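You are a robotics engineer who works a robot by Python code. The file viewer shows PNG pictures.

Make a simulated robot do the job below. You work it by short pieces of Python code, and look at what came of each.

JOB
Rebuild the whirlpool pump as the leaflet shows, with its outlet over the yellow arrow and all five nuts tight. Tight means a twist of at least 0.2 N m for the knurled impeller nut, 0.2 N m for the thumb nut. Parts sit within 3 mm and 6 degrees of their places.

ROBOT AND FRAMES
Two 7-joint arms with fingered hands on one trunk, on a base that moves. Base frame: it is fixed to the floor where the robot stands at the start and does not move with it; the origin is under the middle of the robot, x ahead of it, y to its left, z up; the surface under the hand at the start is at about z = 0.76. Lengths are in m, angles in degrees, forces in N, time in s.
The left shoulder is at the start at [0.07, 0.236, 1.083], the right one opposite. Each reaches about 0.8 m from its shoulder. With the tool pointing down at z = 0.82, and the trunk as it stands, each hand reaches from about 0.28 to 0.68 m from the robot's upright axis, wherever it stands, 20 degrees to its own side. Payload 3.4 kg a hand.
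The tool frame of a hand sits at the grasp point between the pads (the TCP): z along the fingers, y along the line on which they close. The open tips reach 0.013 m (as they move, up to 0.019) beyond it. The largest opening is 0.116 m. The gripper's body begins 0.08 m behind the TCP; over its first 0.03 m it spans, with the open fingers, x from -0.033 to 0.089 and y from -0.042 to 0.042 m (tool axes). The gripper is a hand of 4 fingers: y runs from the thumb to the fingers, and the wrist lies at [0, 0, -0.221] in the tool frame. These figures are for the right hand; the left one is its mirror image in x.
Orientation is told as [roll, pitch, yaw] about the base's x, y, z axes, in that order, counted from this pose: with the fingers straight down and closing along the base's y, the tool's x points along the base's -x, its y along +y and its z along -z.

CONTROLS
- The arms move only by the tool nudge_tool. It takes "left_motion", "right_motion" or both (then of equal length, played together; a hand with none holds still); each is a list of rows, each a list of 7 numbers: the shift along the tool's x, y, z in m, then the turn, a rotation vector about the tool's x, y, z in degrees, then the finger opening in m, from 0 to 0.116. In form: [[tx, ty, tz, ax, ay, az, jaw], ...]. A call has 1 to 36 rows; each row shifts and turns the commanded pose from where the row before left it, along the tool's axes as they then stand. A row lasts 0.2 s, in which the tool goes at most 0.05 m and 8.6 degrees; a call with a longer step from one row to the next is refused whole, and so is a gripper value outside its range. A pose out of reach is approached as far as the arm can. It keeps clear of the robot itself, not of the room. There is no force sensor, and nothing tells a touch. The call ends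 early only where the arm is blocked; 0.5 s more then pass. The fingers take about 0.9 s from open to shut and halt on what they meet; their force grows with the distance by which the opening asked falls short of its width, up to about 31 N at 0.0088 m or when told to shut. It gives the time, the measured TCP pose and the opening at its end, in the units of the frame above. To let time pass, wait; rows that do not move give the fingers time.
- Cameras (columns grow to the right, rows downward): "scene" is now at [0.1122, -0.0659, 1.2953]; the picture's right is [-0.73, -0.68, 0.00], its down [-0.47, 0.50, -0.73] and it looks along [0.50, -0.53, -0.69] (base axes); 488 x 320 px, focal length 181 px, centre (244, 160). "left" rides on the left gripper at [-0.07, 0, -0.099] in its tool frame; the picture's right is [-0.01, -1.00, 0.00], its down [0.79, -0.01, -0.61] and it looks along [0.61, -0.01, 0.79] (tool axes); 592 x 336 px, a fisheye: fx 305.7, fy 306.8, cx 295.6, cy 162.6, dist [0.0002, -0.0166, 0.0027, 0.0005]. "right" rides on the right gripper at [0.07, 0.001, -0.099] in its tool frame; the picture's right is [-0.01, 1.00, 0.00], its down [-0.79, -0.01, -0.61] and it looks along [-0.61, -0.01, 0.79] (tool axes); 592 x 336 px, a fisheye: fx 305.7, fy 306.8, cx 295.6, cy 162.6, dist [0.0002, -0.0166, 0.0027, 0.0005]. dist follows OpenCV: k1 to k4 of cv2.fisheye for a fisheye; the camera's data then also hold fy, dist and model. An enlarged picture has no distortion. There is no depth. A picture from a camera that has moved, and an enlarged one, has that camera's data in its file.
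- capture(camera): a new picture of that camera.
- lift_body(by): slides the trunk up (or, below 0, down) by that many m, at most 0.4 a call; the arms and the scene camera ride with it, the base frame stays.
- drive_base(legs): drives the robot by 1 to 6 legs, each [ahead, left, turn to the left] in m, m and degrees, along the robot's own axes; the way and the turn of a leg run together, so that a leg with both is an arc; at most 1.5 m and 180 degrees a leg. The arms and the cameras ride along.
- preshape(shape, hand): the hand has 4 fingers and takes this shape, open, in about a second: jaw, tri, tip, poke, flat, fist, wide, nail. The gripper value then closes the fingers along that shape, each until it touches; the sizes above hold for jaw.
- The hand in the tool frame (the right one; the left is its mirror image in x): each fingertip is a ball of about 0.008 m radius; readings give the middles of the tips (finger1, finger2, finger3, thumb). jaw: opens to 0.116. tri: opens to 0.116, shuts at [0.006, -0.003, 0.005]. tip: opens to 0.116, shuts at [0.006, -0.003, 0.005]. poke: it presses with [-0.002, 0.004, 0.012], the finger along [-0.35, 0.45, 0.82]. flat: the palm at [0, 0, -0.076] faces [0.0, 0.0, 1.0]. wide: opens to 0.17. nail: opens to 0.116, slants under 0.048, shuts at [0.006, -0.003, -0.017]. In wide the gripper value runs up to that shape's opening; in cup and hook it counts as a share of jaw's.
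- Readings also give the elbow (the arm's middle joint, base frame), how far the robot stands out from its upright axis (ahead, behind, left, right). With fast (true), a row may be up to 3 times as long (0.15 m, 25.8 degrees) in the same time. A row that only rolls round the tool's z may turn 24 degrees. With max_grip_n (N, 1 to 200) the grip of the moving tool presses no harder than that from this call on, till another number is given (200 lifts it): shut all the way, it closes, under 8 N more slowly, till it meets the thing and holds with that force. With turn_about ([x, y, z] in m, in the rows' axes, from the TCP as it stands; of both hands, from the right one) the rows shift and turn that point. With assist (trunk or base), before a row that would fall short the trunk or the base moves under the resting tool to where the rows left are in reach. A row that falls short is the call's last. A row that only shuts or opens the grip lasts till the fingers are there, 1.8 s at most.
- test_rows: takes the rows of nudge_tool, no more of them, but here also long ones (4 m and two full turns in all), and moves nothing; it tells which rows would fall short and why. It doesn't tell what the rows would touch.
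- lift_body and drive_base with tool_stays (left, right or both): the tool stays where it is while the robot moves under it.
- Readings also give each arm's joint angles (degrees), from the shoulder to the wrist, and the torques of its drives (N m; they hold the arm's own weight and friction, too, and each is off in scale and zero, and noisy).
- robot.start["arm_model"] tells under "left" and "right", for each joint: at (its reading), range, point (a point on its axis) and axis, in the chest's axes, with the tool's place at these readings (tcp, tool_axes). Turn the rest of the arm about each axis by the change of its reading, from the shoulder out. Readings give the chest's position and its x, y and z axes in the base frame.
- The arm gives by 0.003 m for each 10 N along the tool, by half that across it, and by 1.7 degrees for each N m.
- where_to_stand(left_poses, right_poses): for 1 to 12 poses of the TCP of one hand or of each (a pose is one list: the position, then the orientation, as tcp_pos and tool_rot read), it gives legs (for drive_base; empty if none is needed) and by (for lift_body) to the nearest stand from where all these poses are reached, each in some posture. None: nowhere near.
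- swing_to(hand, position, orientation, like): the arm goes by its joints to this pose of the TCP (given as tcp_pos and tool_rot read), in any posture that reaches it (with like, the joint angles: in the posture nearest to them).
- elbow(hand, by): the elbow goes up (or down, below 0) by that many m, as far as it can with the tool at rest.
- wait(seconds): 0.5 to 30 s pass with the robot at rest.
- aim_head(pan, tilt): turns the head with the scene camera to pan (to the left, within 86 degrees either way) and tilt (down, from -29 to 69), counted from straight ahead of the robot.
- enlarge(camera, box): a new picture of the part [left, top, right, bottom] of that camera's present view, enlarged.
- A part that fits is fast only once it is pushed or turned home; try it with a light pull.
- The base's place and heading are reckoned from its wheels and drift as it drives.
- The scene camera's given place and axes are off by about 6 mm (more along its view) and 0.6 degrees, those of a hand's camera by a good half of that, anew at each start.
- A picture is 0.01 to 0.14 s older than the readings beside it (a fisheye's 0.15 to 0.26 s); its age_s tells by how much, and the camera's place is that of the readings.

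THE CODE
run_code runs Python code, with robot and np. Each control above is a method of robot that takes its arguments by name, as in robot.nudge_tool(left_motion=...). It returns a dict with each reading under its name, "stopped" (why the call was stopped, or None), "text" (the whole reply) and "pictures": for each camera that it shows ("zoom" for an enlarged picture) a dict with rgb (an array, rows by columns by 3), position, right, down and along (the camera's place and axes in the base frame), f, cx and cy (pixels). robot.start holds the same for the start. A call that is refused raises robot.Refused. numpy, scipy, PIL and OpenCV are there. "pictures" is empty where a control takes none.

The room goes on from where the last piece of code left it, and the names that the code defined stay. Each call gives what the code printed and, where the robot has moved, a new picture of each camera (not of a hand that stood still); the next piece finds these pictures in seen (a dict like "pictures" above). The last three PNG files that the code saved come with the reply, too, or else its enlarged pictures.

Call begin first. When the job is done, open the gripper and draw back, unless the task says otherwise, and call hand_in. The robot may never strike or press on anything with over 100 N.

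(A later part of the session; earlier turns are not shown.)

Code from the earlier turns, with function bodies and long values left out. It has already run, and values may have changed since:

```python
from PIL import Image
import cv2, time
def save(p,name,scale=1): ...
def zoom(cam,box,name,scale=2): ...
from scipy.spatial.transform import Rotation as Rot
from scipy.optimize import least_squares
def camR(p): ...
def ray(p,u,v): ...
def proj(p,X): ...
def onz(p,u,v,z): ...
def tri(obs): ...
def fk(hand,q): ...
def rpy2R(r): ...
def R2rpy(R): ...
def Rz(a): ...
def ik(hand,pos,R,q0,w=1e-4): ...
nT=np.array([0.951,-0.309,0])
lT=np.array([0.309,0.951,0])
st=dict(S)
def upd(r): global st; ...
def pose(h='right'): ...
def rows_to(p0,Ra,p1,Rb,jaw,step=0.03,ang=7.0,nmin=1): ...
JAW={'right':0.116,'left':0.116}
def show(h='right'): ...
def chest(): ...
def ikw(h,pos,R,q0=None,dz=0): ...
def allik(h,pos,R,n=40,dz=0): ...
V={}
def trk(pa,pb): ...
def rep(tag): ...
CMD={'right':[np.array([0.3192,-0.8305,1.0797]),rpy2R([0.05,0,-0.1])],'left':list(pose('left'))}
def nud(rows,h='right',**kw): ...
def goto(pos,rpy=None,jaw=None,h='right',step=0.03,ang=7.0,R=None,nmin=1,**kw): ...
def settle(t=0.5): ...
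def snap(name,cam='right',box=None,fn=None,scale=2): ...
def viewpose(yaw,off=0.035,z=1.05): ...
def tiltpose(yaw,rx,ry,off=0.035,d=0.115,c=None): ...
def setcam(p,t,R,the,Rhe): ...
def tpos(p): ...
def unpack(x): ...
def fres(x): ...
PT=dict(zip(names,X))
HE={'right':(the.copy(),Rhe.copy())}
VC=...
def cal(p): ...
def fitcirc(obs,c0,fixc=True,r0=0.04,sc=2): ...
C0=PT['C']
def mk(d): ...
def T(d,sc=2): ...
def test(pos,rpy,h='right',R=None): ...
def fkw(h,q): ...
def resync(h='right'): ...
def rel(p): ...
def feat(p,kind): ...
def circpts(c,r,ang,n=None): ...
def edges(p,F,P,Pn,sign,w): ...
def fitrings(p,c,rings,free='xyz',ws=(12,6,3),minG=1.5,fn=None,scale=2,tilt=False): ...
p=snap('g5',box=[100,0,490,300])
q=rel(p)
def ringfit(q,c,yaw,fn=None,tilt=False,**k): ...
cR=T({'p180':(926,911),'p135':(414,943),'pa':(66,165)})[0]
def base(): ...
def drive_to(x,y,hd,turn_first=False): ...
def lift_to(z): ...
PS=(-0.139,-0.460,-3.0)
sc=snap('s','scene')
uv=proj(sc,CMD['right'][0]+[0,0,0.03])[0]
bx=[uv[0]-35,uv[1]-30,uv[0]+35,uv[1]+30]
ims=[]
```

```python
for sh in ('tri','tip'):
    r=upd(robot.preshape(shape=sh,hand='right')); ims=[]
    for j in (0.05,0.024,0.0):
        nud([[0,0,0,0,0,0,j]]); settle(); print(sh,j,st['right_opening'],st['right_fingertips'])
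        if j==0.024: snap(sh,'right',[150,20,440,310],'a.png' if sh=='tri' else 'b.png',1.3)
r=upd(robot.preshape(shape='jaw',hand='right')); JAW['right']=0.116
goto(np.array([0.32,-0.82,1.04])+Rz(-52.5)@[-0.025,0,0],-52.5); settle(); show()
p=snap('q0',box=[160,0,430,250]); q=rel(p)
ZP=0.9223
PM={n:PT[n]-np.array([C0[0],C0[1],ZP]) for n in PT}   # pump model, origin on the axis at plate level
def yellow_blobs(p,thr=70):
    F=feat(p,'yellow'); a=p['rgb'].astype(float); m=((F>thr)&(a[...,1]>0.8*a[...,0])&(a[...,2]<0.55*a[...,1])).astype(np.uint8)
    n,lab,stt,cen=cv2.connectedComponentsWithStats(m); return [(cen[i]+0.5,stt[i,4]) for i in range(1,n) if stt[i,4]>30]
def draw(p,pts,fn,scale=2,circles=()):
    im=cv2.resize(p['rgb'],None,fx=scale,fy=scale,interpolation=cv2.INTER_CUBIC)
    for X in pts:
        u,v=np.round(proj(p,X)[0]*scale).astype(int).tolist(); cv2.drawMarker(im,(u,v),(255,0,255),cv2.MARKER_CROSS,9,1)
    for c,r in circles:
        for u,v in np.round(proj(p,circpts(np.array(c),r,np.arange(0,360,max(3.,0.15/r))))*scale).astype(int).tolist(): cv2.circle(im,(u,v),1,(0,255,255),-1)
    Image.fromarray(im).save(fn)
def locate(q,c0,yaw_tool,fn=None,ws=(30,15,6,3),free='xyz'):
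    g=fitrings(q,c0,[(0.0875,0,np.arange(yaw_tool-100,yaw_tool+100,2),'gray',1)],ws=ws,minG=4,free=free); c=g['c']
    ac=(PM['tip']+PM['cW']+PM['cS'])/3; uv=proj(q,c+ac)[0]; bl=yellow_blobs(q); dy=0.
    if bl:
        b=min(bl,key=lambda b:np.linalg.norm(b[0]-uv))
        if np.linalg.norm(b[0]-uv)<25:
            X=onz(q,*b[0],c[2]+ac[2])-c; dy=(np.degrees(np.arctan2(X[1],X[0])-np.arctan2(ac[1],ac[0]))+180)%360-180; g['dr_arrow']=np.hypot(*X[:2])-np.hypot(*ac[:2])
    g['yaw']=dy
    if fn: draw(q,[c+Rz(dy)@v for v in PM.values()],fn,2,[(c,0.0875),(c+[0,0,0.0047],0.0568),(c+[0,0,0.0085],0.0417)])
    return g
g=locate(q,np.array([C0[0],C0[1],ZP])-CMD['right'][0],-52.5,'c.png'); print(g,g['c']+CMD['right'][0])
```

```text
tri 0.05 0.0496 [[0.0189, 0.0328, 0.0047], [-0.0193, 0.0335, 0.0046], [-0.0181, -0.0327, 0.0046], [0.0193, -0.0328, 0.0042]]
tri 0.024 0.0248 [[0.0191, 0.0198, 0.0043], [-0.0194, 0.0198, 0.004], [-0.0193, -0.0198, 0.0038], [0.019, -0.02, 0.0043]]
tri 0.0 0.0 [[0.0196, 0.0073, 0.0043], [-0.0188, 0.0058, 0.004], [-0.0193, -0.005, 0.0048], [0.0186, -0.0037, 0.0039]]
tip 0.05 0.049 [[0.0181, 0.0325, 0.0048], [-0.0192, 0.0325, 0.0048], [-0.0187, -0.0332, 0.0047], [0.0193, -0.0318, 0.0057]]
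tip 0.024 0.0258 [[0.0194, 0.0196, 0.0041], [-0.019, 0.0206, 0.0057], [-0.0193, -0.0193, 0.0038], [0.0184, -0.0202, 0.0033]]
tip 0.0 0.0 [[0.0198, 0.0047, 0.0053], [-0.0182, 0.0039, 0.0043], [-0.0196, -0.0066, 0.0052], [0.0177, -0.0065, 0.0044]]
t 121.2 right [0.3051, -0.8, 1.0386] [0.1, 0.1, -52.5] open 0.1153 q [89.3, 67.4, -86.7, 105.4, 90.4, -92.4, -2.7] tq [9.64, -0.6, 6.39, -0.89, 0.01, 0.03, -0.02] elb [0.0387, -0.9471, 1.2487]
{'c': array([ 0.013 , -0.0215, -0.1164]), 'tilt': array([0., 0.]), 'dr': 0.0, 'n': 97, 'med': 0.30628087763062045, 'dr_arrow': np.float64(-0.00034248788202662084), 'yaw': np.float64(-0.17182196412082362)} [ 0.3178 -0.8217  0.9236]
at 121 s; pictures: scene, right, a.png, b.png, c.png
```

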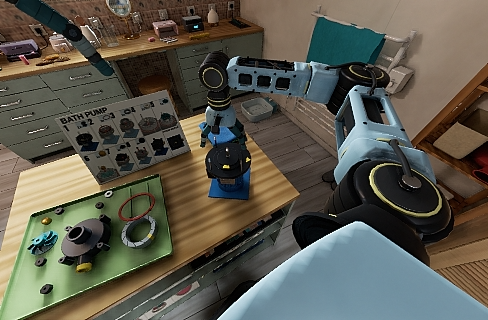

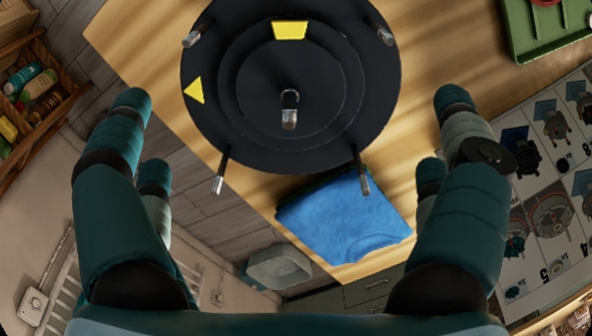

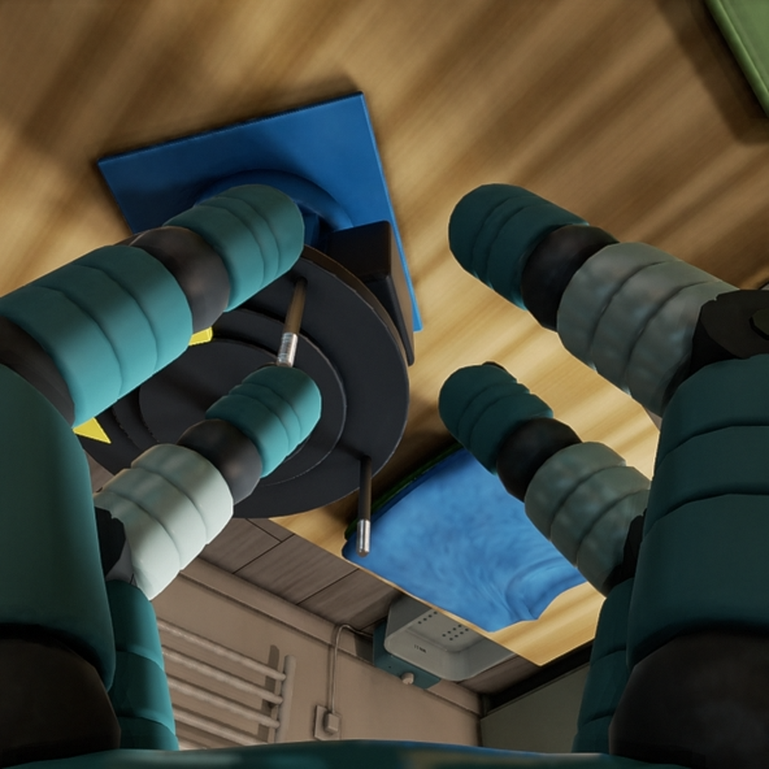

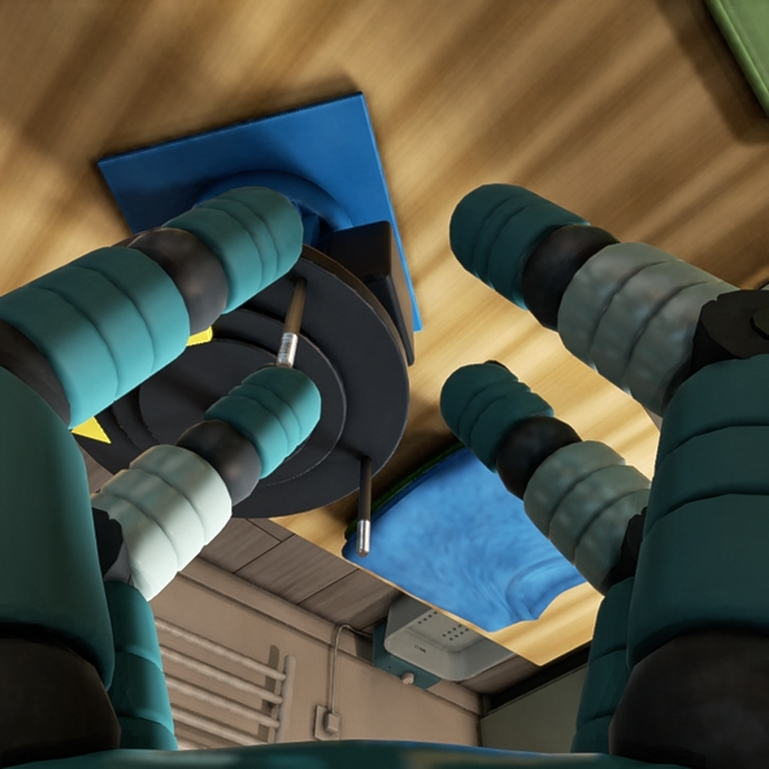

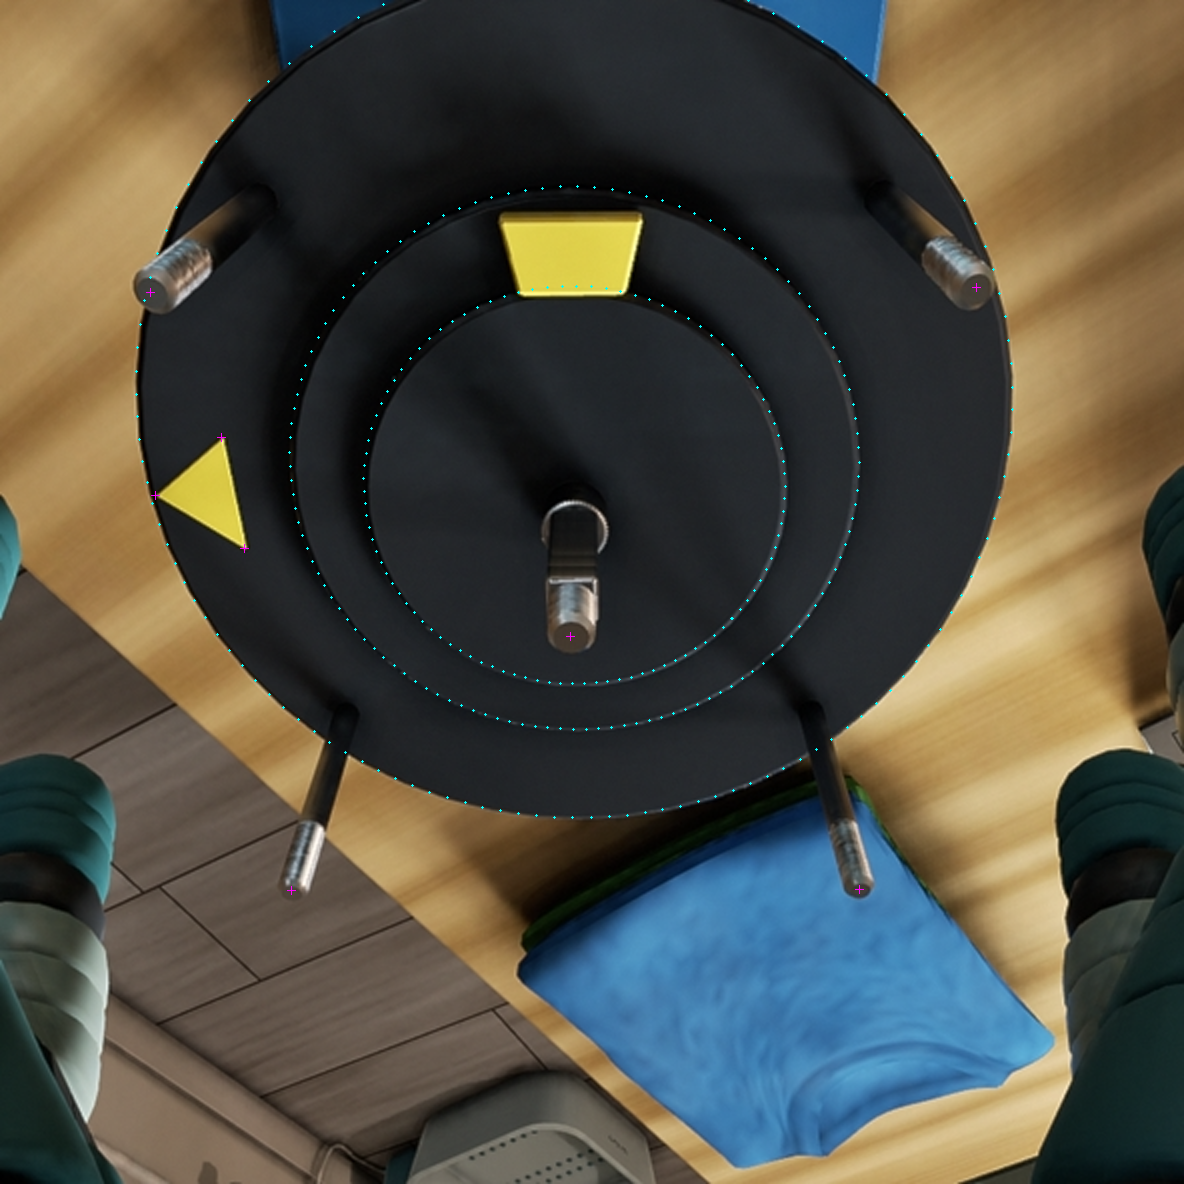

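```python
def dist(v,a,b,z,sc=2): return np.linalg.norm(onz(VC[v],a[0]/sc,a[1]/sc,z)-onz(VC[v],b[0]/sc,b[1]/sc,z))
print('nut',dist('g0',(1030,683),(1105,686),0.783),dist('g2',(762,1030),(825,1032),0.783),'hole',dist('g0',(1057,687),(1077,687),0.783))
print('spacer',dist('g0',(881,762),(965,755),0.773),dist('g2',(636,1058),(708,1060),0.773),'hole',dist('g0',(904,760),(941,758),0.773))
goto([0.36,-0.78,1.06],-35)
GS=(-0.075,-0.275,9.0)
drive_to(*GS); lift_to(1.083); show()
goto([0.44,-0.50,0.93],-20); settle(); p=snap('h0',box=[150,0,440,250],fn='a.png')
goto([0.47,-0.55,0.92],40); settle(); p=snap('h1',box=[150,0,440,250],fn='b.png'); show()
```

```text
nut 0.025937391853254565 0.025035709125715976 hole 0.006831063466104995
spacer 0.030896319242791893 0.03045918052646471 hole 0.013665266640608678
base [-0.0699 -0.2792  9.2   ]
t 128.7 right [0.4845, -0.4837, 0.894] [0.0, -0.1, -22.4] open 0.1153 q [90.9, 55.1, -85.7, 90.8, 90.5, -94.9, -22.6] tq [10.84, -0.69, 6.15, -1.08, -0.02, 0.09, -0.06] elb [0.2475, -0.6773, 1.0905]
t 133.0 right [0.4701, -0.5492, 0.9187] [0.3, 0.0, 40.1] open 0.1153 q [91.4, 65.0, -81.6, 93.5, 91.2, -99.6, -92.1] tq [10.34, -0.17, 6.41, -0.82, -0.03, 0.02, 0.03] elb [0.2106, -0.7122, 1.0958]
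at 133 s; pictures: scene, right, left, a.png, b.png
```

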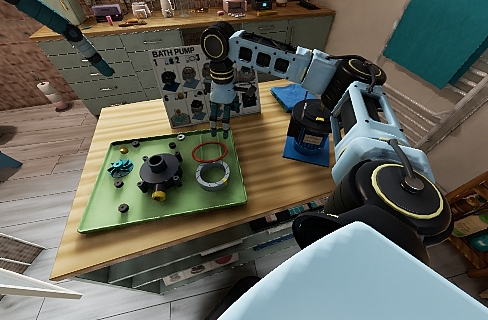

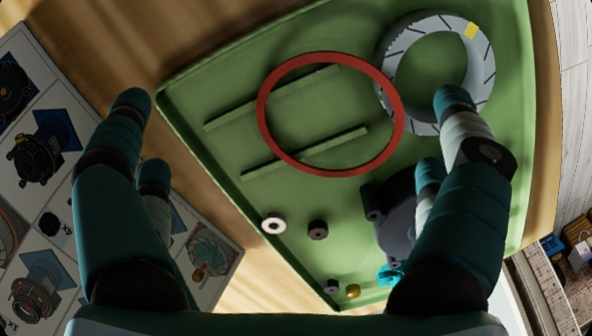

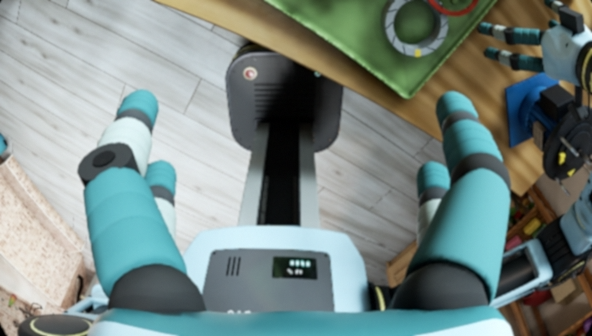

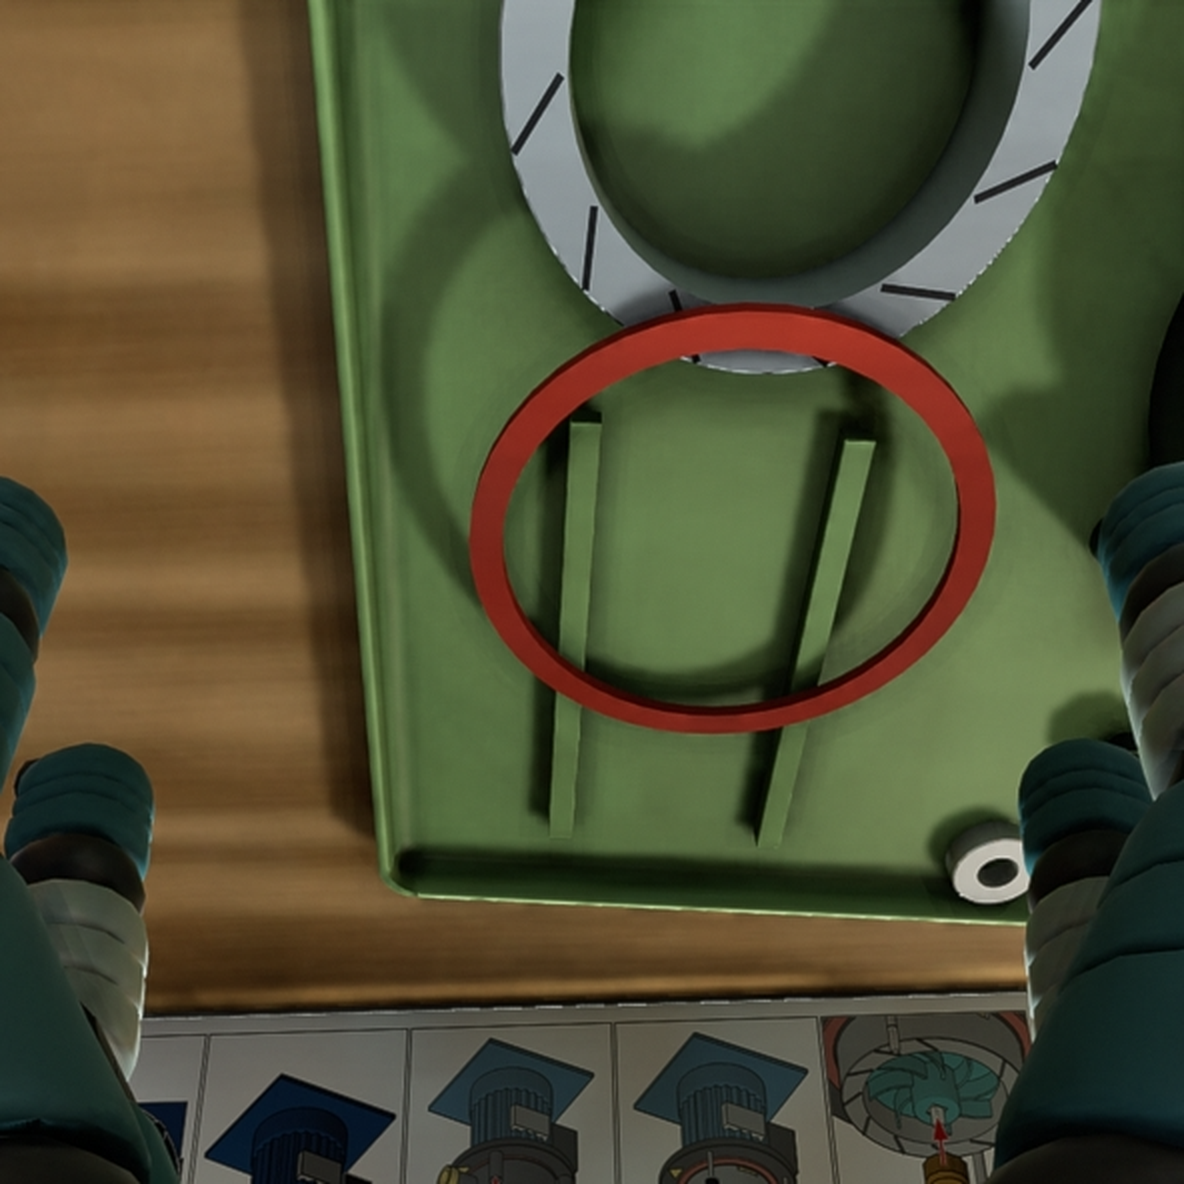

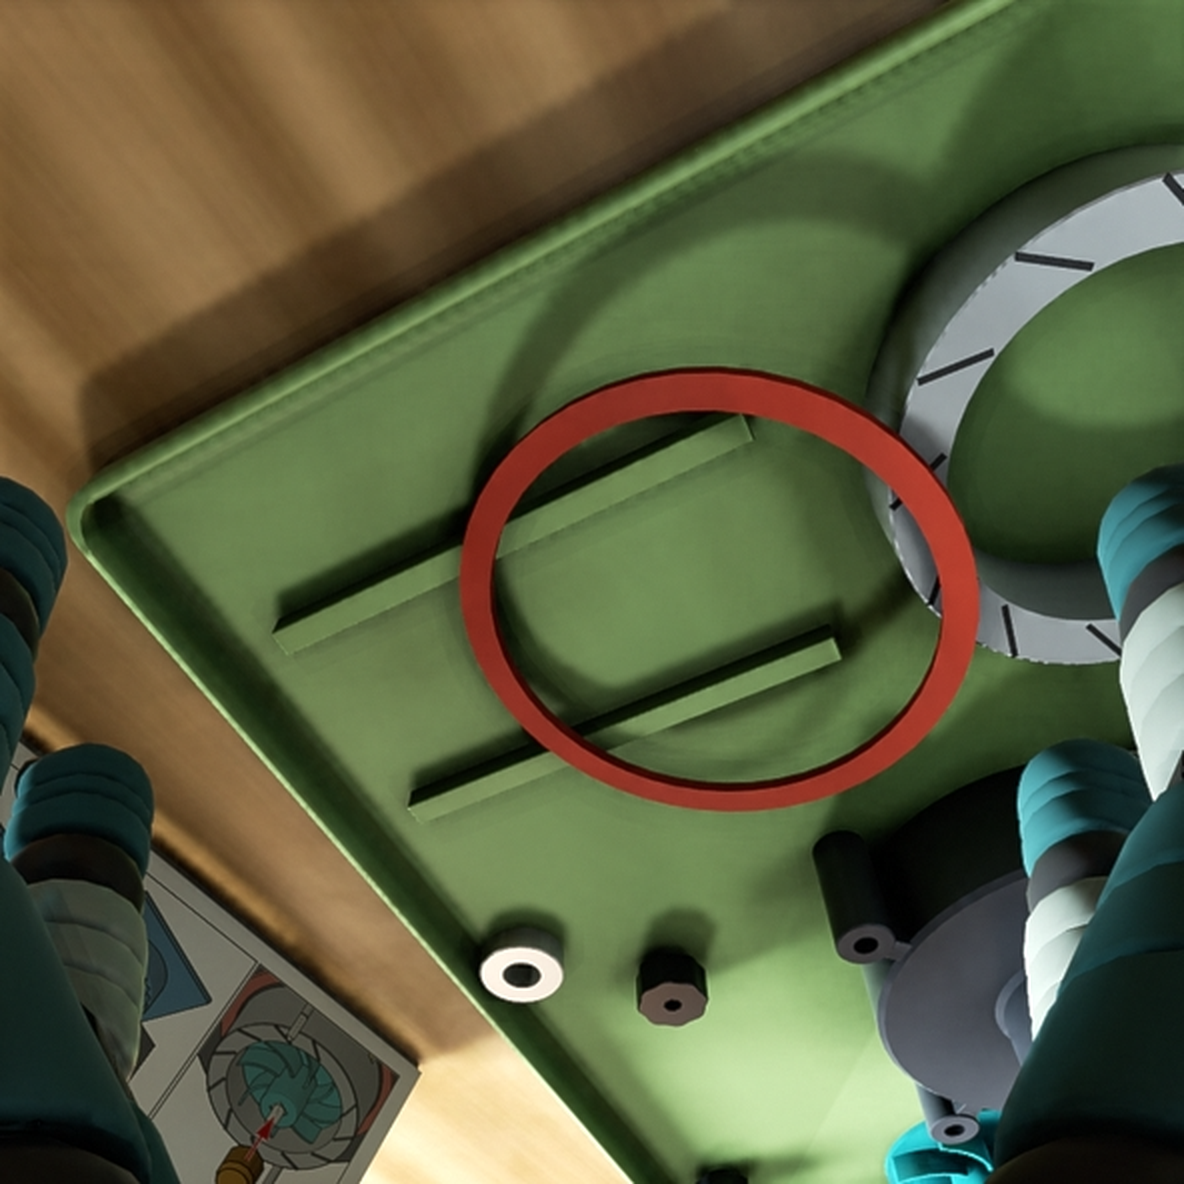

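```python
for v in ('h0','h1'): VC[v]=cal(V[v])
def fitcirc3(obs,c0,n0,sc=2):
    def f(x):
        n=Rot.from_rotvec([x[3],x[4],0]).apply([0,0,1]); out=[]
        for p,u,v,r in obs:
            o,d=ray(p,u/sc,v/sc); X=o+d*((x[:3]-o)@n)/(d@n); out.append(np.linalg.norm(X-x[:3])-r)
        return out
    s=least_squares(f,np.r_[c0,n0],x_scale=[1e-3]*3+[1e-2]*2); return s.x,np.abs(s.fun).max()
ob=[(VC['h0'],*a) for a in [(470,545,.065),(715,734,.065),(996,505,.065),(745,350,.0573),(503,540,.0573),(959,505,.0573),(720,714,.0573),(755,311,.065)]]+[(VC['h1'],*a) for a in [(461,590,.065),(740,811,.065),(979,600,.065),(700,411,.0573),(490,590,.0573),(942,610,.0573),(740,790,.0573),(710,375,.065)]]
x,e=fitcirc3(ob,[0.49,-0.485,0.79],[0.1,0.2]); print(x,e)
for k,sl in (('h0',slice(0,8)),('h1',slice(8,16))): print(k,fitcirc3(ob[sl],x[:3],x[3:]))
gc=x[:3]; gn=Rot.from_rotvec([x[3],x[4],0]).apply([0,0,1]); print('normal',gn,np.degrees(np.arccos(gn[2])),np.degrees(np.arctan2(gn[1],gn[0])))
print('rails',T({'h0':(586,424),'h1':(748,428)}),T({'h0':(860,442),'h1':(838,649)}))
print('diff',fitcirc(mk({'h0':[(500,50),(1100,50),(765,374),(600,305),(960,290)],'h1':[(903,450),(1070,664),(1184,172),(960,295)]}),np.array([0.40,-0.445,0.798]),False,0.056))
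```

```text
[ 0.4998 -0.4847  0.7914  0.1023  0.1877] 0.0010559507151105471
h0 (array([ 0.4988, -0.4845,  0.7929,  0.0835,  0.2003]), np.float64(0.0006329808163093864))
h1 (array([ 0.5002, -0.4849,  0.7919,  0.096 ,  0.1876]), np.float64(0.00040522306266787406))
normal [ 0.1862 -0.1016  0.9772] 12.247631465635967 -28.60466075398713
rails (array([ 0.4593, -0.5078,  0.775 ]), 0.0005) (array([ 0.4878, -0.4443,  0.775 ]), 0.0004)
diff (array([ 0.7978,  0.056 ,  0.4023, -0.4437]), np.float64(0.0023260330709408555))
at 133 s; pictures: none, as the robot has not moved
```

```python
def toolcam(p): return setcam(p,np.zeros(3),np.eye(3),*HE[p['cam']])
def sph_sil(q,c,r,n=40):
    o=q['position']; d=c-o; L=np.linalg.norm(d); d/=L; a=np.cross(d,[0,1,0]); a/=np.linalg.norm(a); b=np.cross(d,a)
    rr=r*np.sqrt(1-(r/L)**2); cc=c-d*r*r/L; t=np.linspace(0,2*np.pi,n,endpoint=False)
    return cc+rr*(np.cos(t)[:,None]*a+np.sin(t)[:,None]*b)
nud([[0,0,0,0,0,0,0.025]]); settle(); print(st['right_opening'],st['right_fingertips'])
p=snap('f','right',[215,60,375,220]); q=toolcam(p)
im=cv2.resize(p['rgb'],None,fx=2,fy=2,interpolation=cv2.INTER_CUBIC)
yy=np.mean(np.abs(np.array(st['right_fingertips'])[:,1]))
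for sx in (1,-1):
    for sy in (1,-1):
        for u,v in np.round(proj(q,sph_sil(q,np.array([0.019*sx,yy*sy,0.0043]),0.008))*2).astype(int).tolist(): cv2.circle(im,(u,v),1,(255,0,255),-1)
Image.fromarray(im).save('a.png')
```

```text
0.0255 [[0.019, 0.0206, 0.0045], [-0.0183, 0.0195, 0.0042], [-0.0197, -0.0207, 0.0057], [0.0181, -0.0206, 0.0042]]
at 136 s; pictures: scene, right, a.png
```

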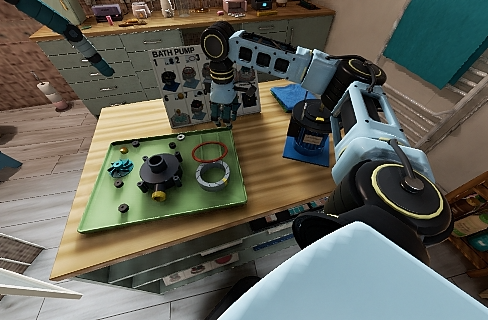

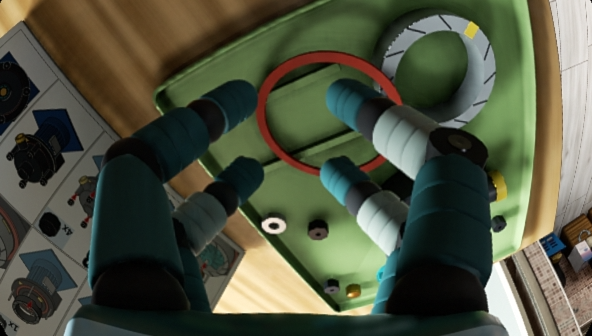

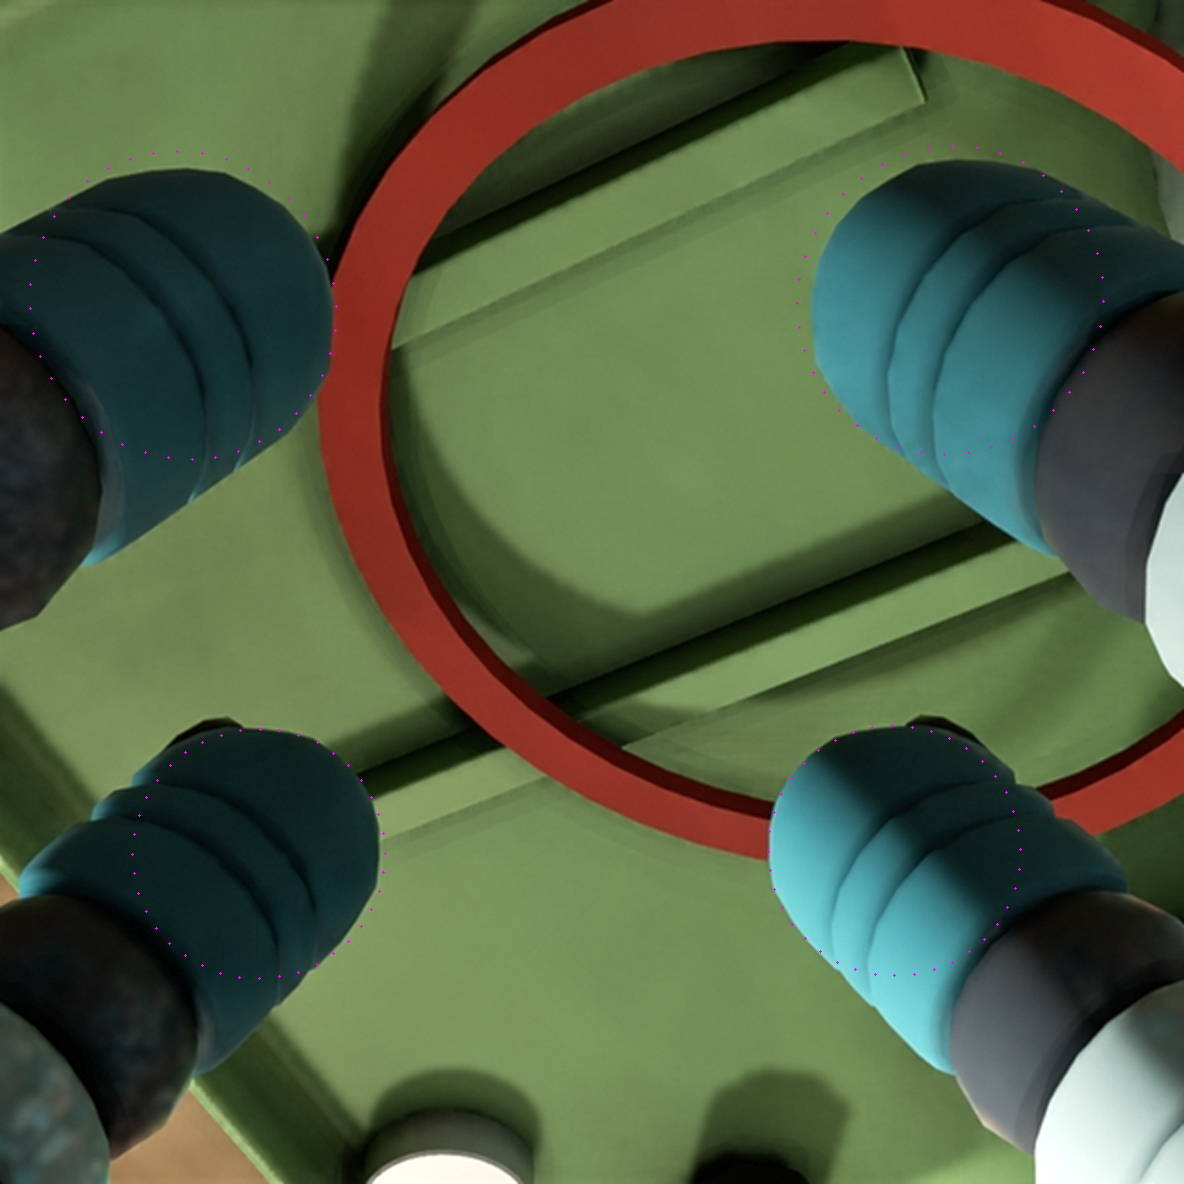

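```python
def alignR(n,yaw):
    ax=np.cross([0,0,1],n); s=np.linalg.norm(ax); return Rot.from_rotvec(ax/max(s,1e-12)*np.arcsin(s)).as_matrix()@rpy2R([0,0,yaw])
Rg=alignR(gn,-28); tg=gc-0.058*Rg[:,1]+0.002*gn
goto(tg+0.09*gn,R=Rg); goto(tg+0.03*gn,R=Rg,step=0.02); settle(); show()
p=snap('h2',box=[200,0,560,250]); q=toolcam(p)
# tool frame: z is down, so the top face has the smaller z
def ringfit_tool(q,c,fn=None,tilt=True,ws=(10,5,3)):
    return fitrings(q,c,[(0.0650,0,np.arange(100,230,3),'red',-1),(0.0573,0,np.arange(-50,75,3),'red',1),(0.065,0,np.arange(-20,30,3),'red',-1)],fn=fn,tilt=tilt,ws=ws)
print(ringfit_tool(q,[0,0.058,0.032],'a.png'))
```

```text
t 139.7 right [0.478, -0.538, 0.822] [0.5, 12.4, -27.8] open 0.0255 q [81.6, 57.4, -86.0, 77.6, 96.8, -92.2, -32.9] tq [11.2, 0.73, 6.25, -0.6, 0.15, -0.09, 0.0] elb [0.2384, -0.6854, 1.0639]
{'c': array([-0.0004,  0.0549,  0.0306]), 'tilt': array([4.851 , 4.6105]), 'dr': 0.0, 'n': 73, 'med': 0.7587296941832058}
at 140 s; pictures: scene, right, a.png
```

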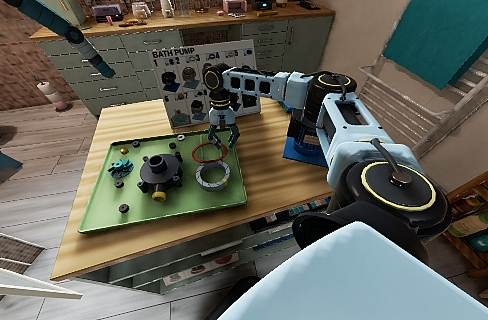

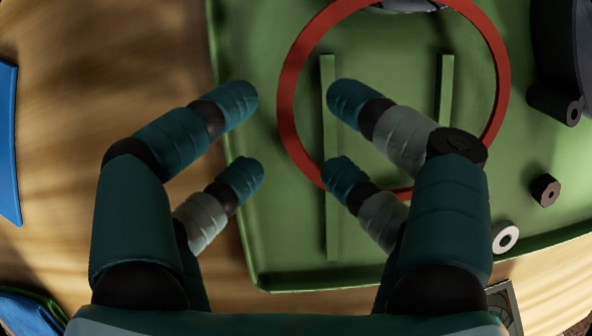

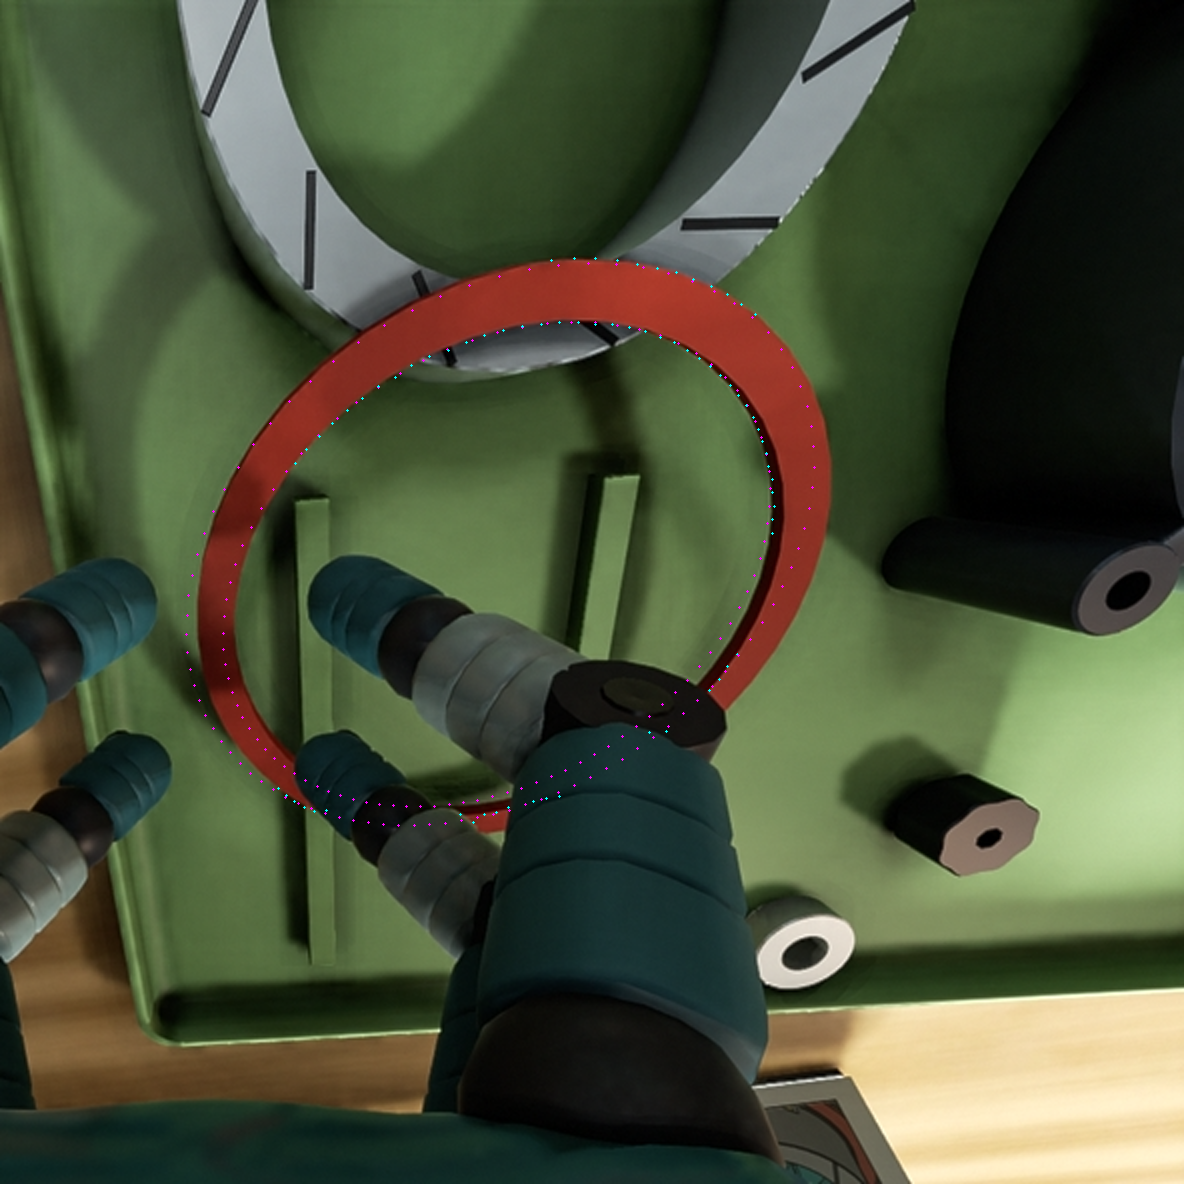

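```python
def shell(q,c,r,h,outer,kind,sign,down=1,ang=np.arange(0,360,3.)):
    """silhouette rings of a wall of height h below the top at c; down=+1 in the tool frame, -1 in world axes"""
    P=circpts(np.array(c,float),r,ang); rh=np.stack([np.cos(np.radians(ang)),np.sin(np.radians(ang)),0*ang],1)
    vis=(((q['position']-P)*rh).sum(1)>0)==outer
    return [(r,0,ang[~vis],kind,sign),(r,h*down,ang[vis],kind,sign)]
def gfit(q,c,down,h=0.004,**k):
    rings=shell(q,c,0.065,h,True,'red',-1,down)+shell(q,c,0.0573,h,False,'red',1,down)
    return fitrings(q,c,[r for r in rings if len(r[2])],minG=12,**k)
for h in (0.003,0.004,0.005): print(h,gfit(q,[0,0.058,0.032],1,h,tilt=True,ws=(8,4,2.5)))
g=gfit(q,[0,0.058,0.032],1,0.004,tilt=True,ws=(8,4,2.5),fn='a.png')
```

```text
0.003 {'c': array([-0.0007,  0.0573,  0.0309]), 'tilt': array([0.9649, 0.7741]), 'dr': 0.0, 'n': 175, 'med': 0.7334454099994183}
0.004 {'c': array([-0.0007,  0.0574,  0.0307]), 'tilt': array([0.8913, 0.3593]), 'dr': 0.0, 'n': 174, 'med': 0.47286174028060446}
0.005 {'c': array([-0.0007,  0.0574,  0.0305]), 'tilt': array([1.0301, 0.5363]), 'dr': 0.0, 'n': 174, 'med': 0.48995905100620607}
at 140 s; pictures: a.png
```

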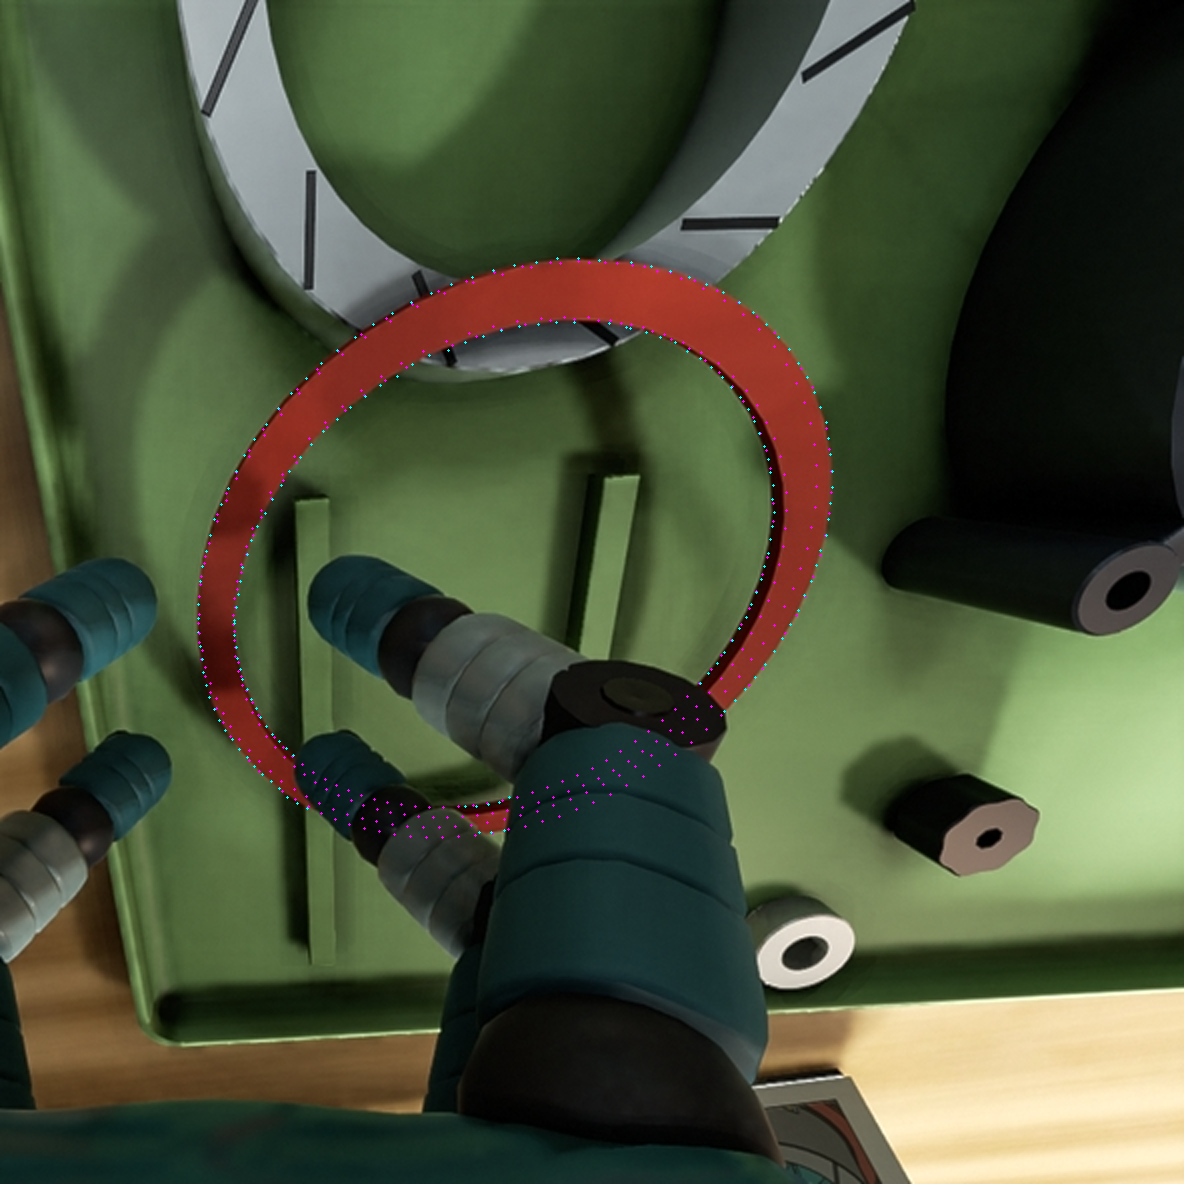

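```python
def tmove(d,rot=(0,0,0),n=None,jaw=None,h='right',step=0.01,**kw):
    p0,Ra=CMD[h]; return goto(p0+Ra@np.array(d,float),R=Ra@Rot.from_rotvec(np.radians(rot)).as_matrix(),jaw=jaw,h=h,step=step,nmin=n or 1,**kw)
def grip(j,h='right',**kw):
    r=nud([[0,0,0,0,0,0,j]],h,**kw); settle(); print('opening',st[h+'_opening'],st[h+'_fingertips']); return r
tmove([-0.0007,-0.0006,0.0277]); settle()
p=snap('h3',box=[200,0,560,250]); print(gfit(toolcam(p),[0,0.058,0.003],1,0.0045,tilt=True,ws=(8,4,2.5)))
grip(0.0,max_grip_n=15)
p=snap('h3',box=[200,0,560,250]); print(gfit(toolcam(p),[0,0.058,0.003],1,0.0045,tilt=True,ws=(8,4,2.5)))
tmove([0,0,-0.025],step=0.008); settle(1.0); show()
p=snap('h3',box=[200,0,560,250]); print(gfit(toolcam(p),[0,0.058,0.003],1,0.0045,tilt=True,ws=(12,6,2.5),fn='a.png'))
```

```text
{'c': array([-0.0003,  0.0575,  0.0044]), 'tilt': array([0.7791, 0.4929]), 'dr': 0.0, 'n': 188, 'med': 0.4680655747319163}
opening 0.0 [[0.0187, 0.0043, 0.0058], [-0.0187, 0.0061, 0.0033], [-0.0192, -0.0045, 0.0041], [0.0186, -0.0066, 0.0034]]
{'c': array([0.0009, 0.0569, 0.0043]), 'tilt': array([-4.5758, -1.0331]), 'dr': 0.0, 'n': 36, 'med': 0.35734022423336465}
t 146.0 right [0.4777, -0.537, 0.8193] [0.5, 12.4, -27.8] open 0.0 q [80.7, 57.4, -85.1, 77.5, 96.3, -92.2, -33.0] tq [11.19, 1.13, 5.92, -0.66, 0.19, -0.07, -0.02] elb [0.2384, -0.6868, 1.0623]
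{'c': array([0.0017, 0.0575, 0.0278]), 'tilt': array([2.3629, 0.3709]), 'dr': 0.0, 'n': 110, 'med': 0.4692403736024656}
at 146 s; pictures: scene, right, a.png
```

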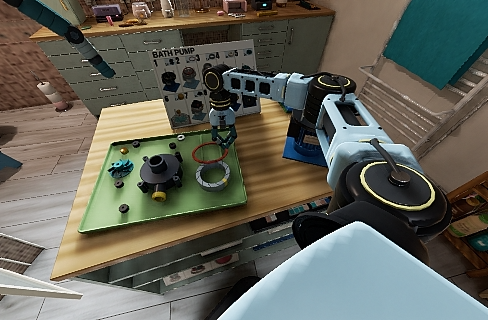

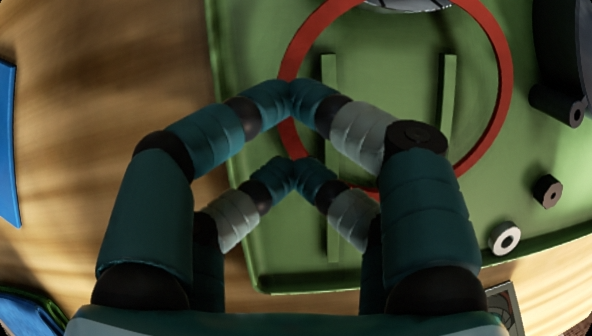

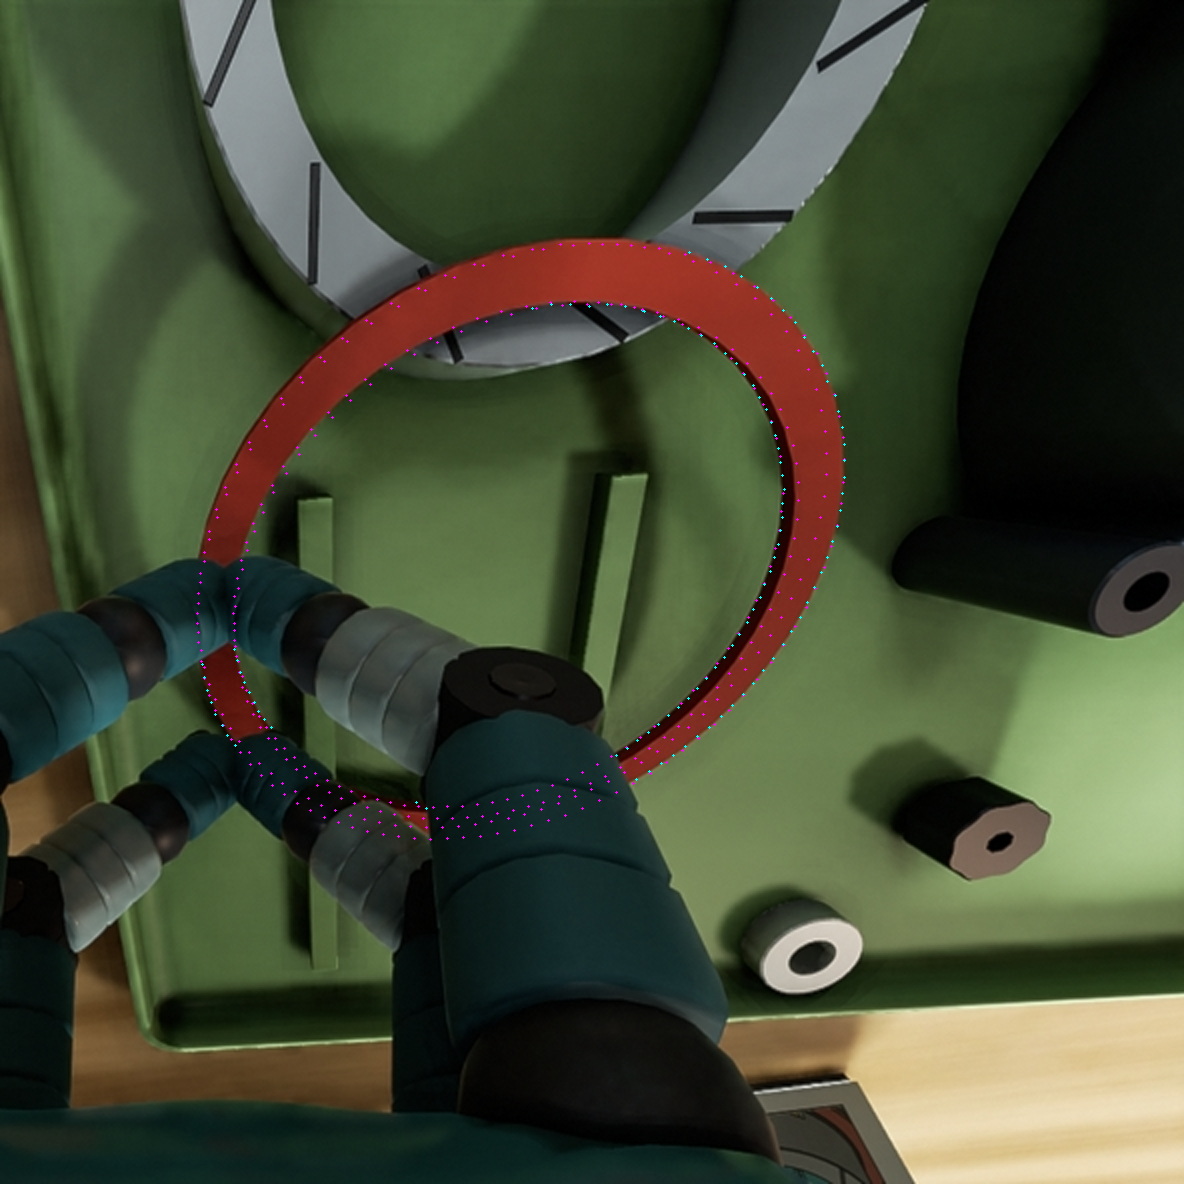

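```python
grip(0.025)
def gl(c,fn=None):
    p=snap('h3',box=[200,0,560,250]); g=gfit(toolcam(p),c,1,0.0045,tilt=True,ws=(12,6,3,2.5),fn=fn)
    print(g['c'],g['tilt'],g['n'],round(g['med'],2),'top at grip',round(g['c'][2]-g['c'][1]*np.radians(g['tilt'][0]),4)); return g
g=gl([0.002,0.058,0.028])
tmove([g['c'][0],g['c'][1]-0.058,g['c'][2]-0.008]); settle(); g=gl([0,0.058,0.008])
zt=g['c'][2]-g['c'][1]*np.radians(g['tilt'][0])
tmove([0,0,zt-0.0003],n=2); settle(); g=gl([0,0.058,0.001],'a.png')
snap('s','scene',[195,120,245,165],'b.png')
```

```text
opening 0.0252 [[0.0186, 0.0201, 0.0051], [-0.0198, 0.02, 0.0052], [-0.0187, -0.0203, 0.005], [0.018, -0.0196, 0.0051]]
[0.0021 0.057  0.0287] [1.0018 0.3385] 179 0.48 top at grip 0.0277
[0.0003 0.0581 0.0083] [0.8906 0.6523] 186 0.46 top at grip 0.0074
[-0.0005  0.0576  0.0019] [0.95   0.5929] 187 0.47 top at grip 0.001
at 150 s; pictures: scene, right, a.png, b.png
```

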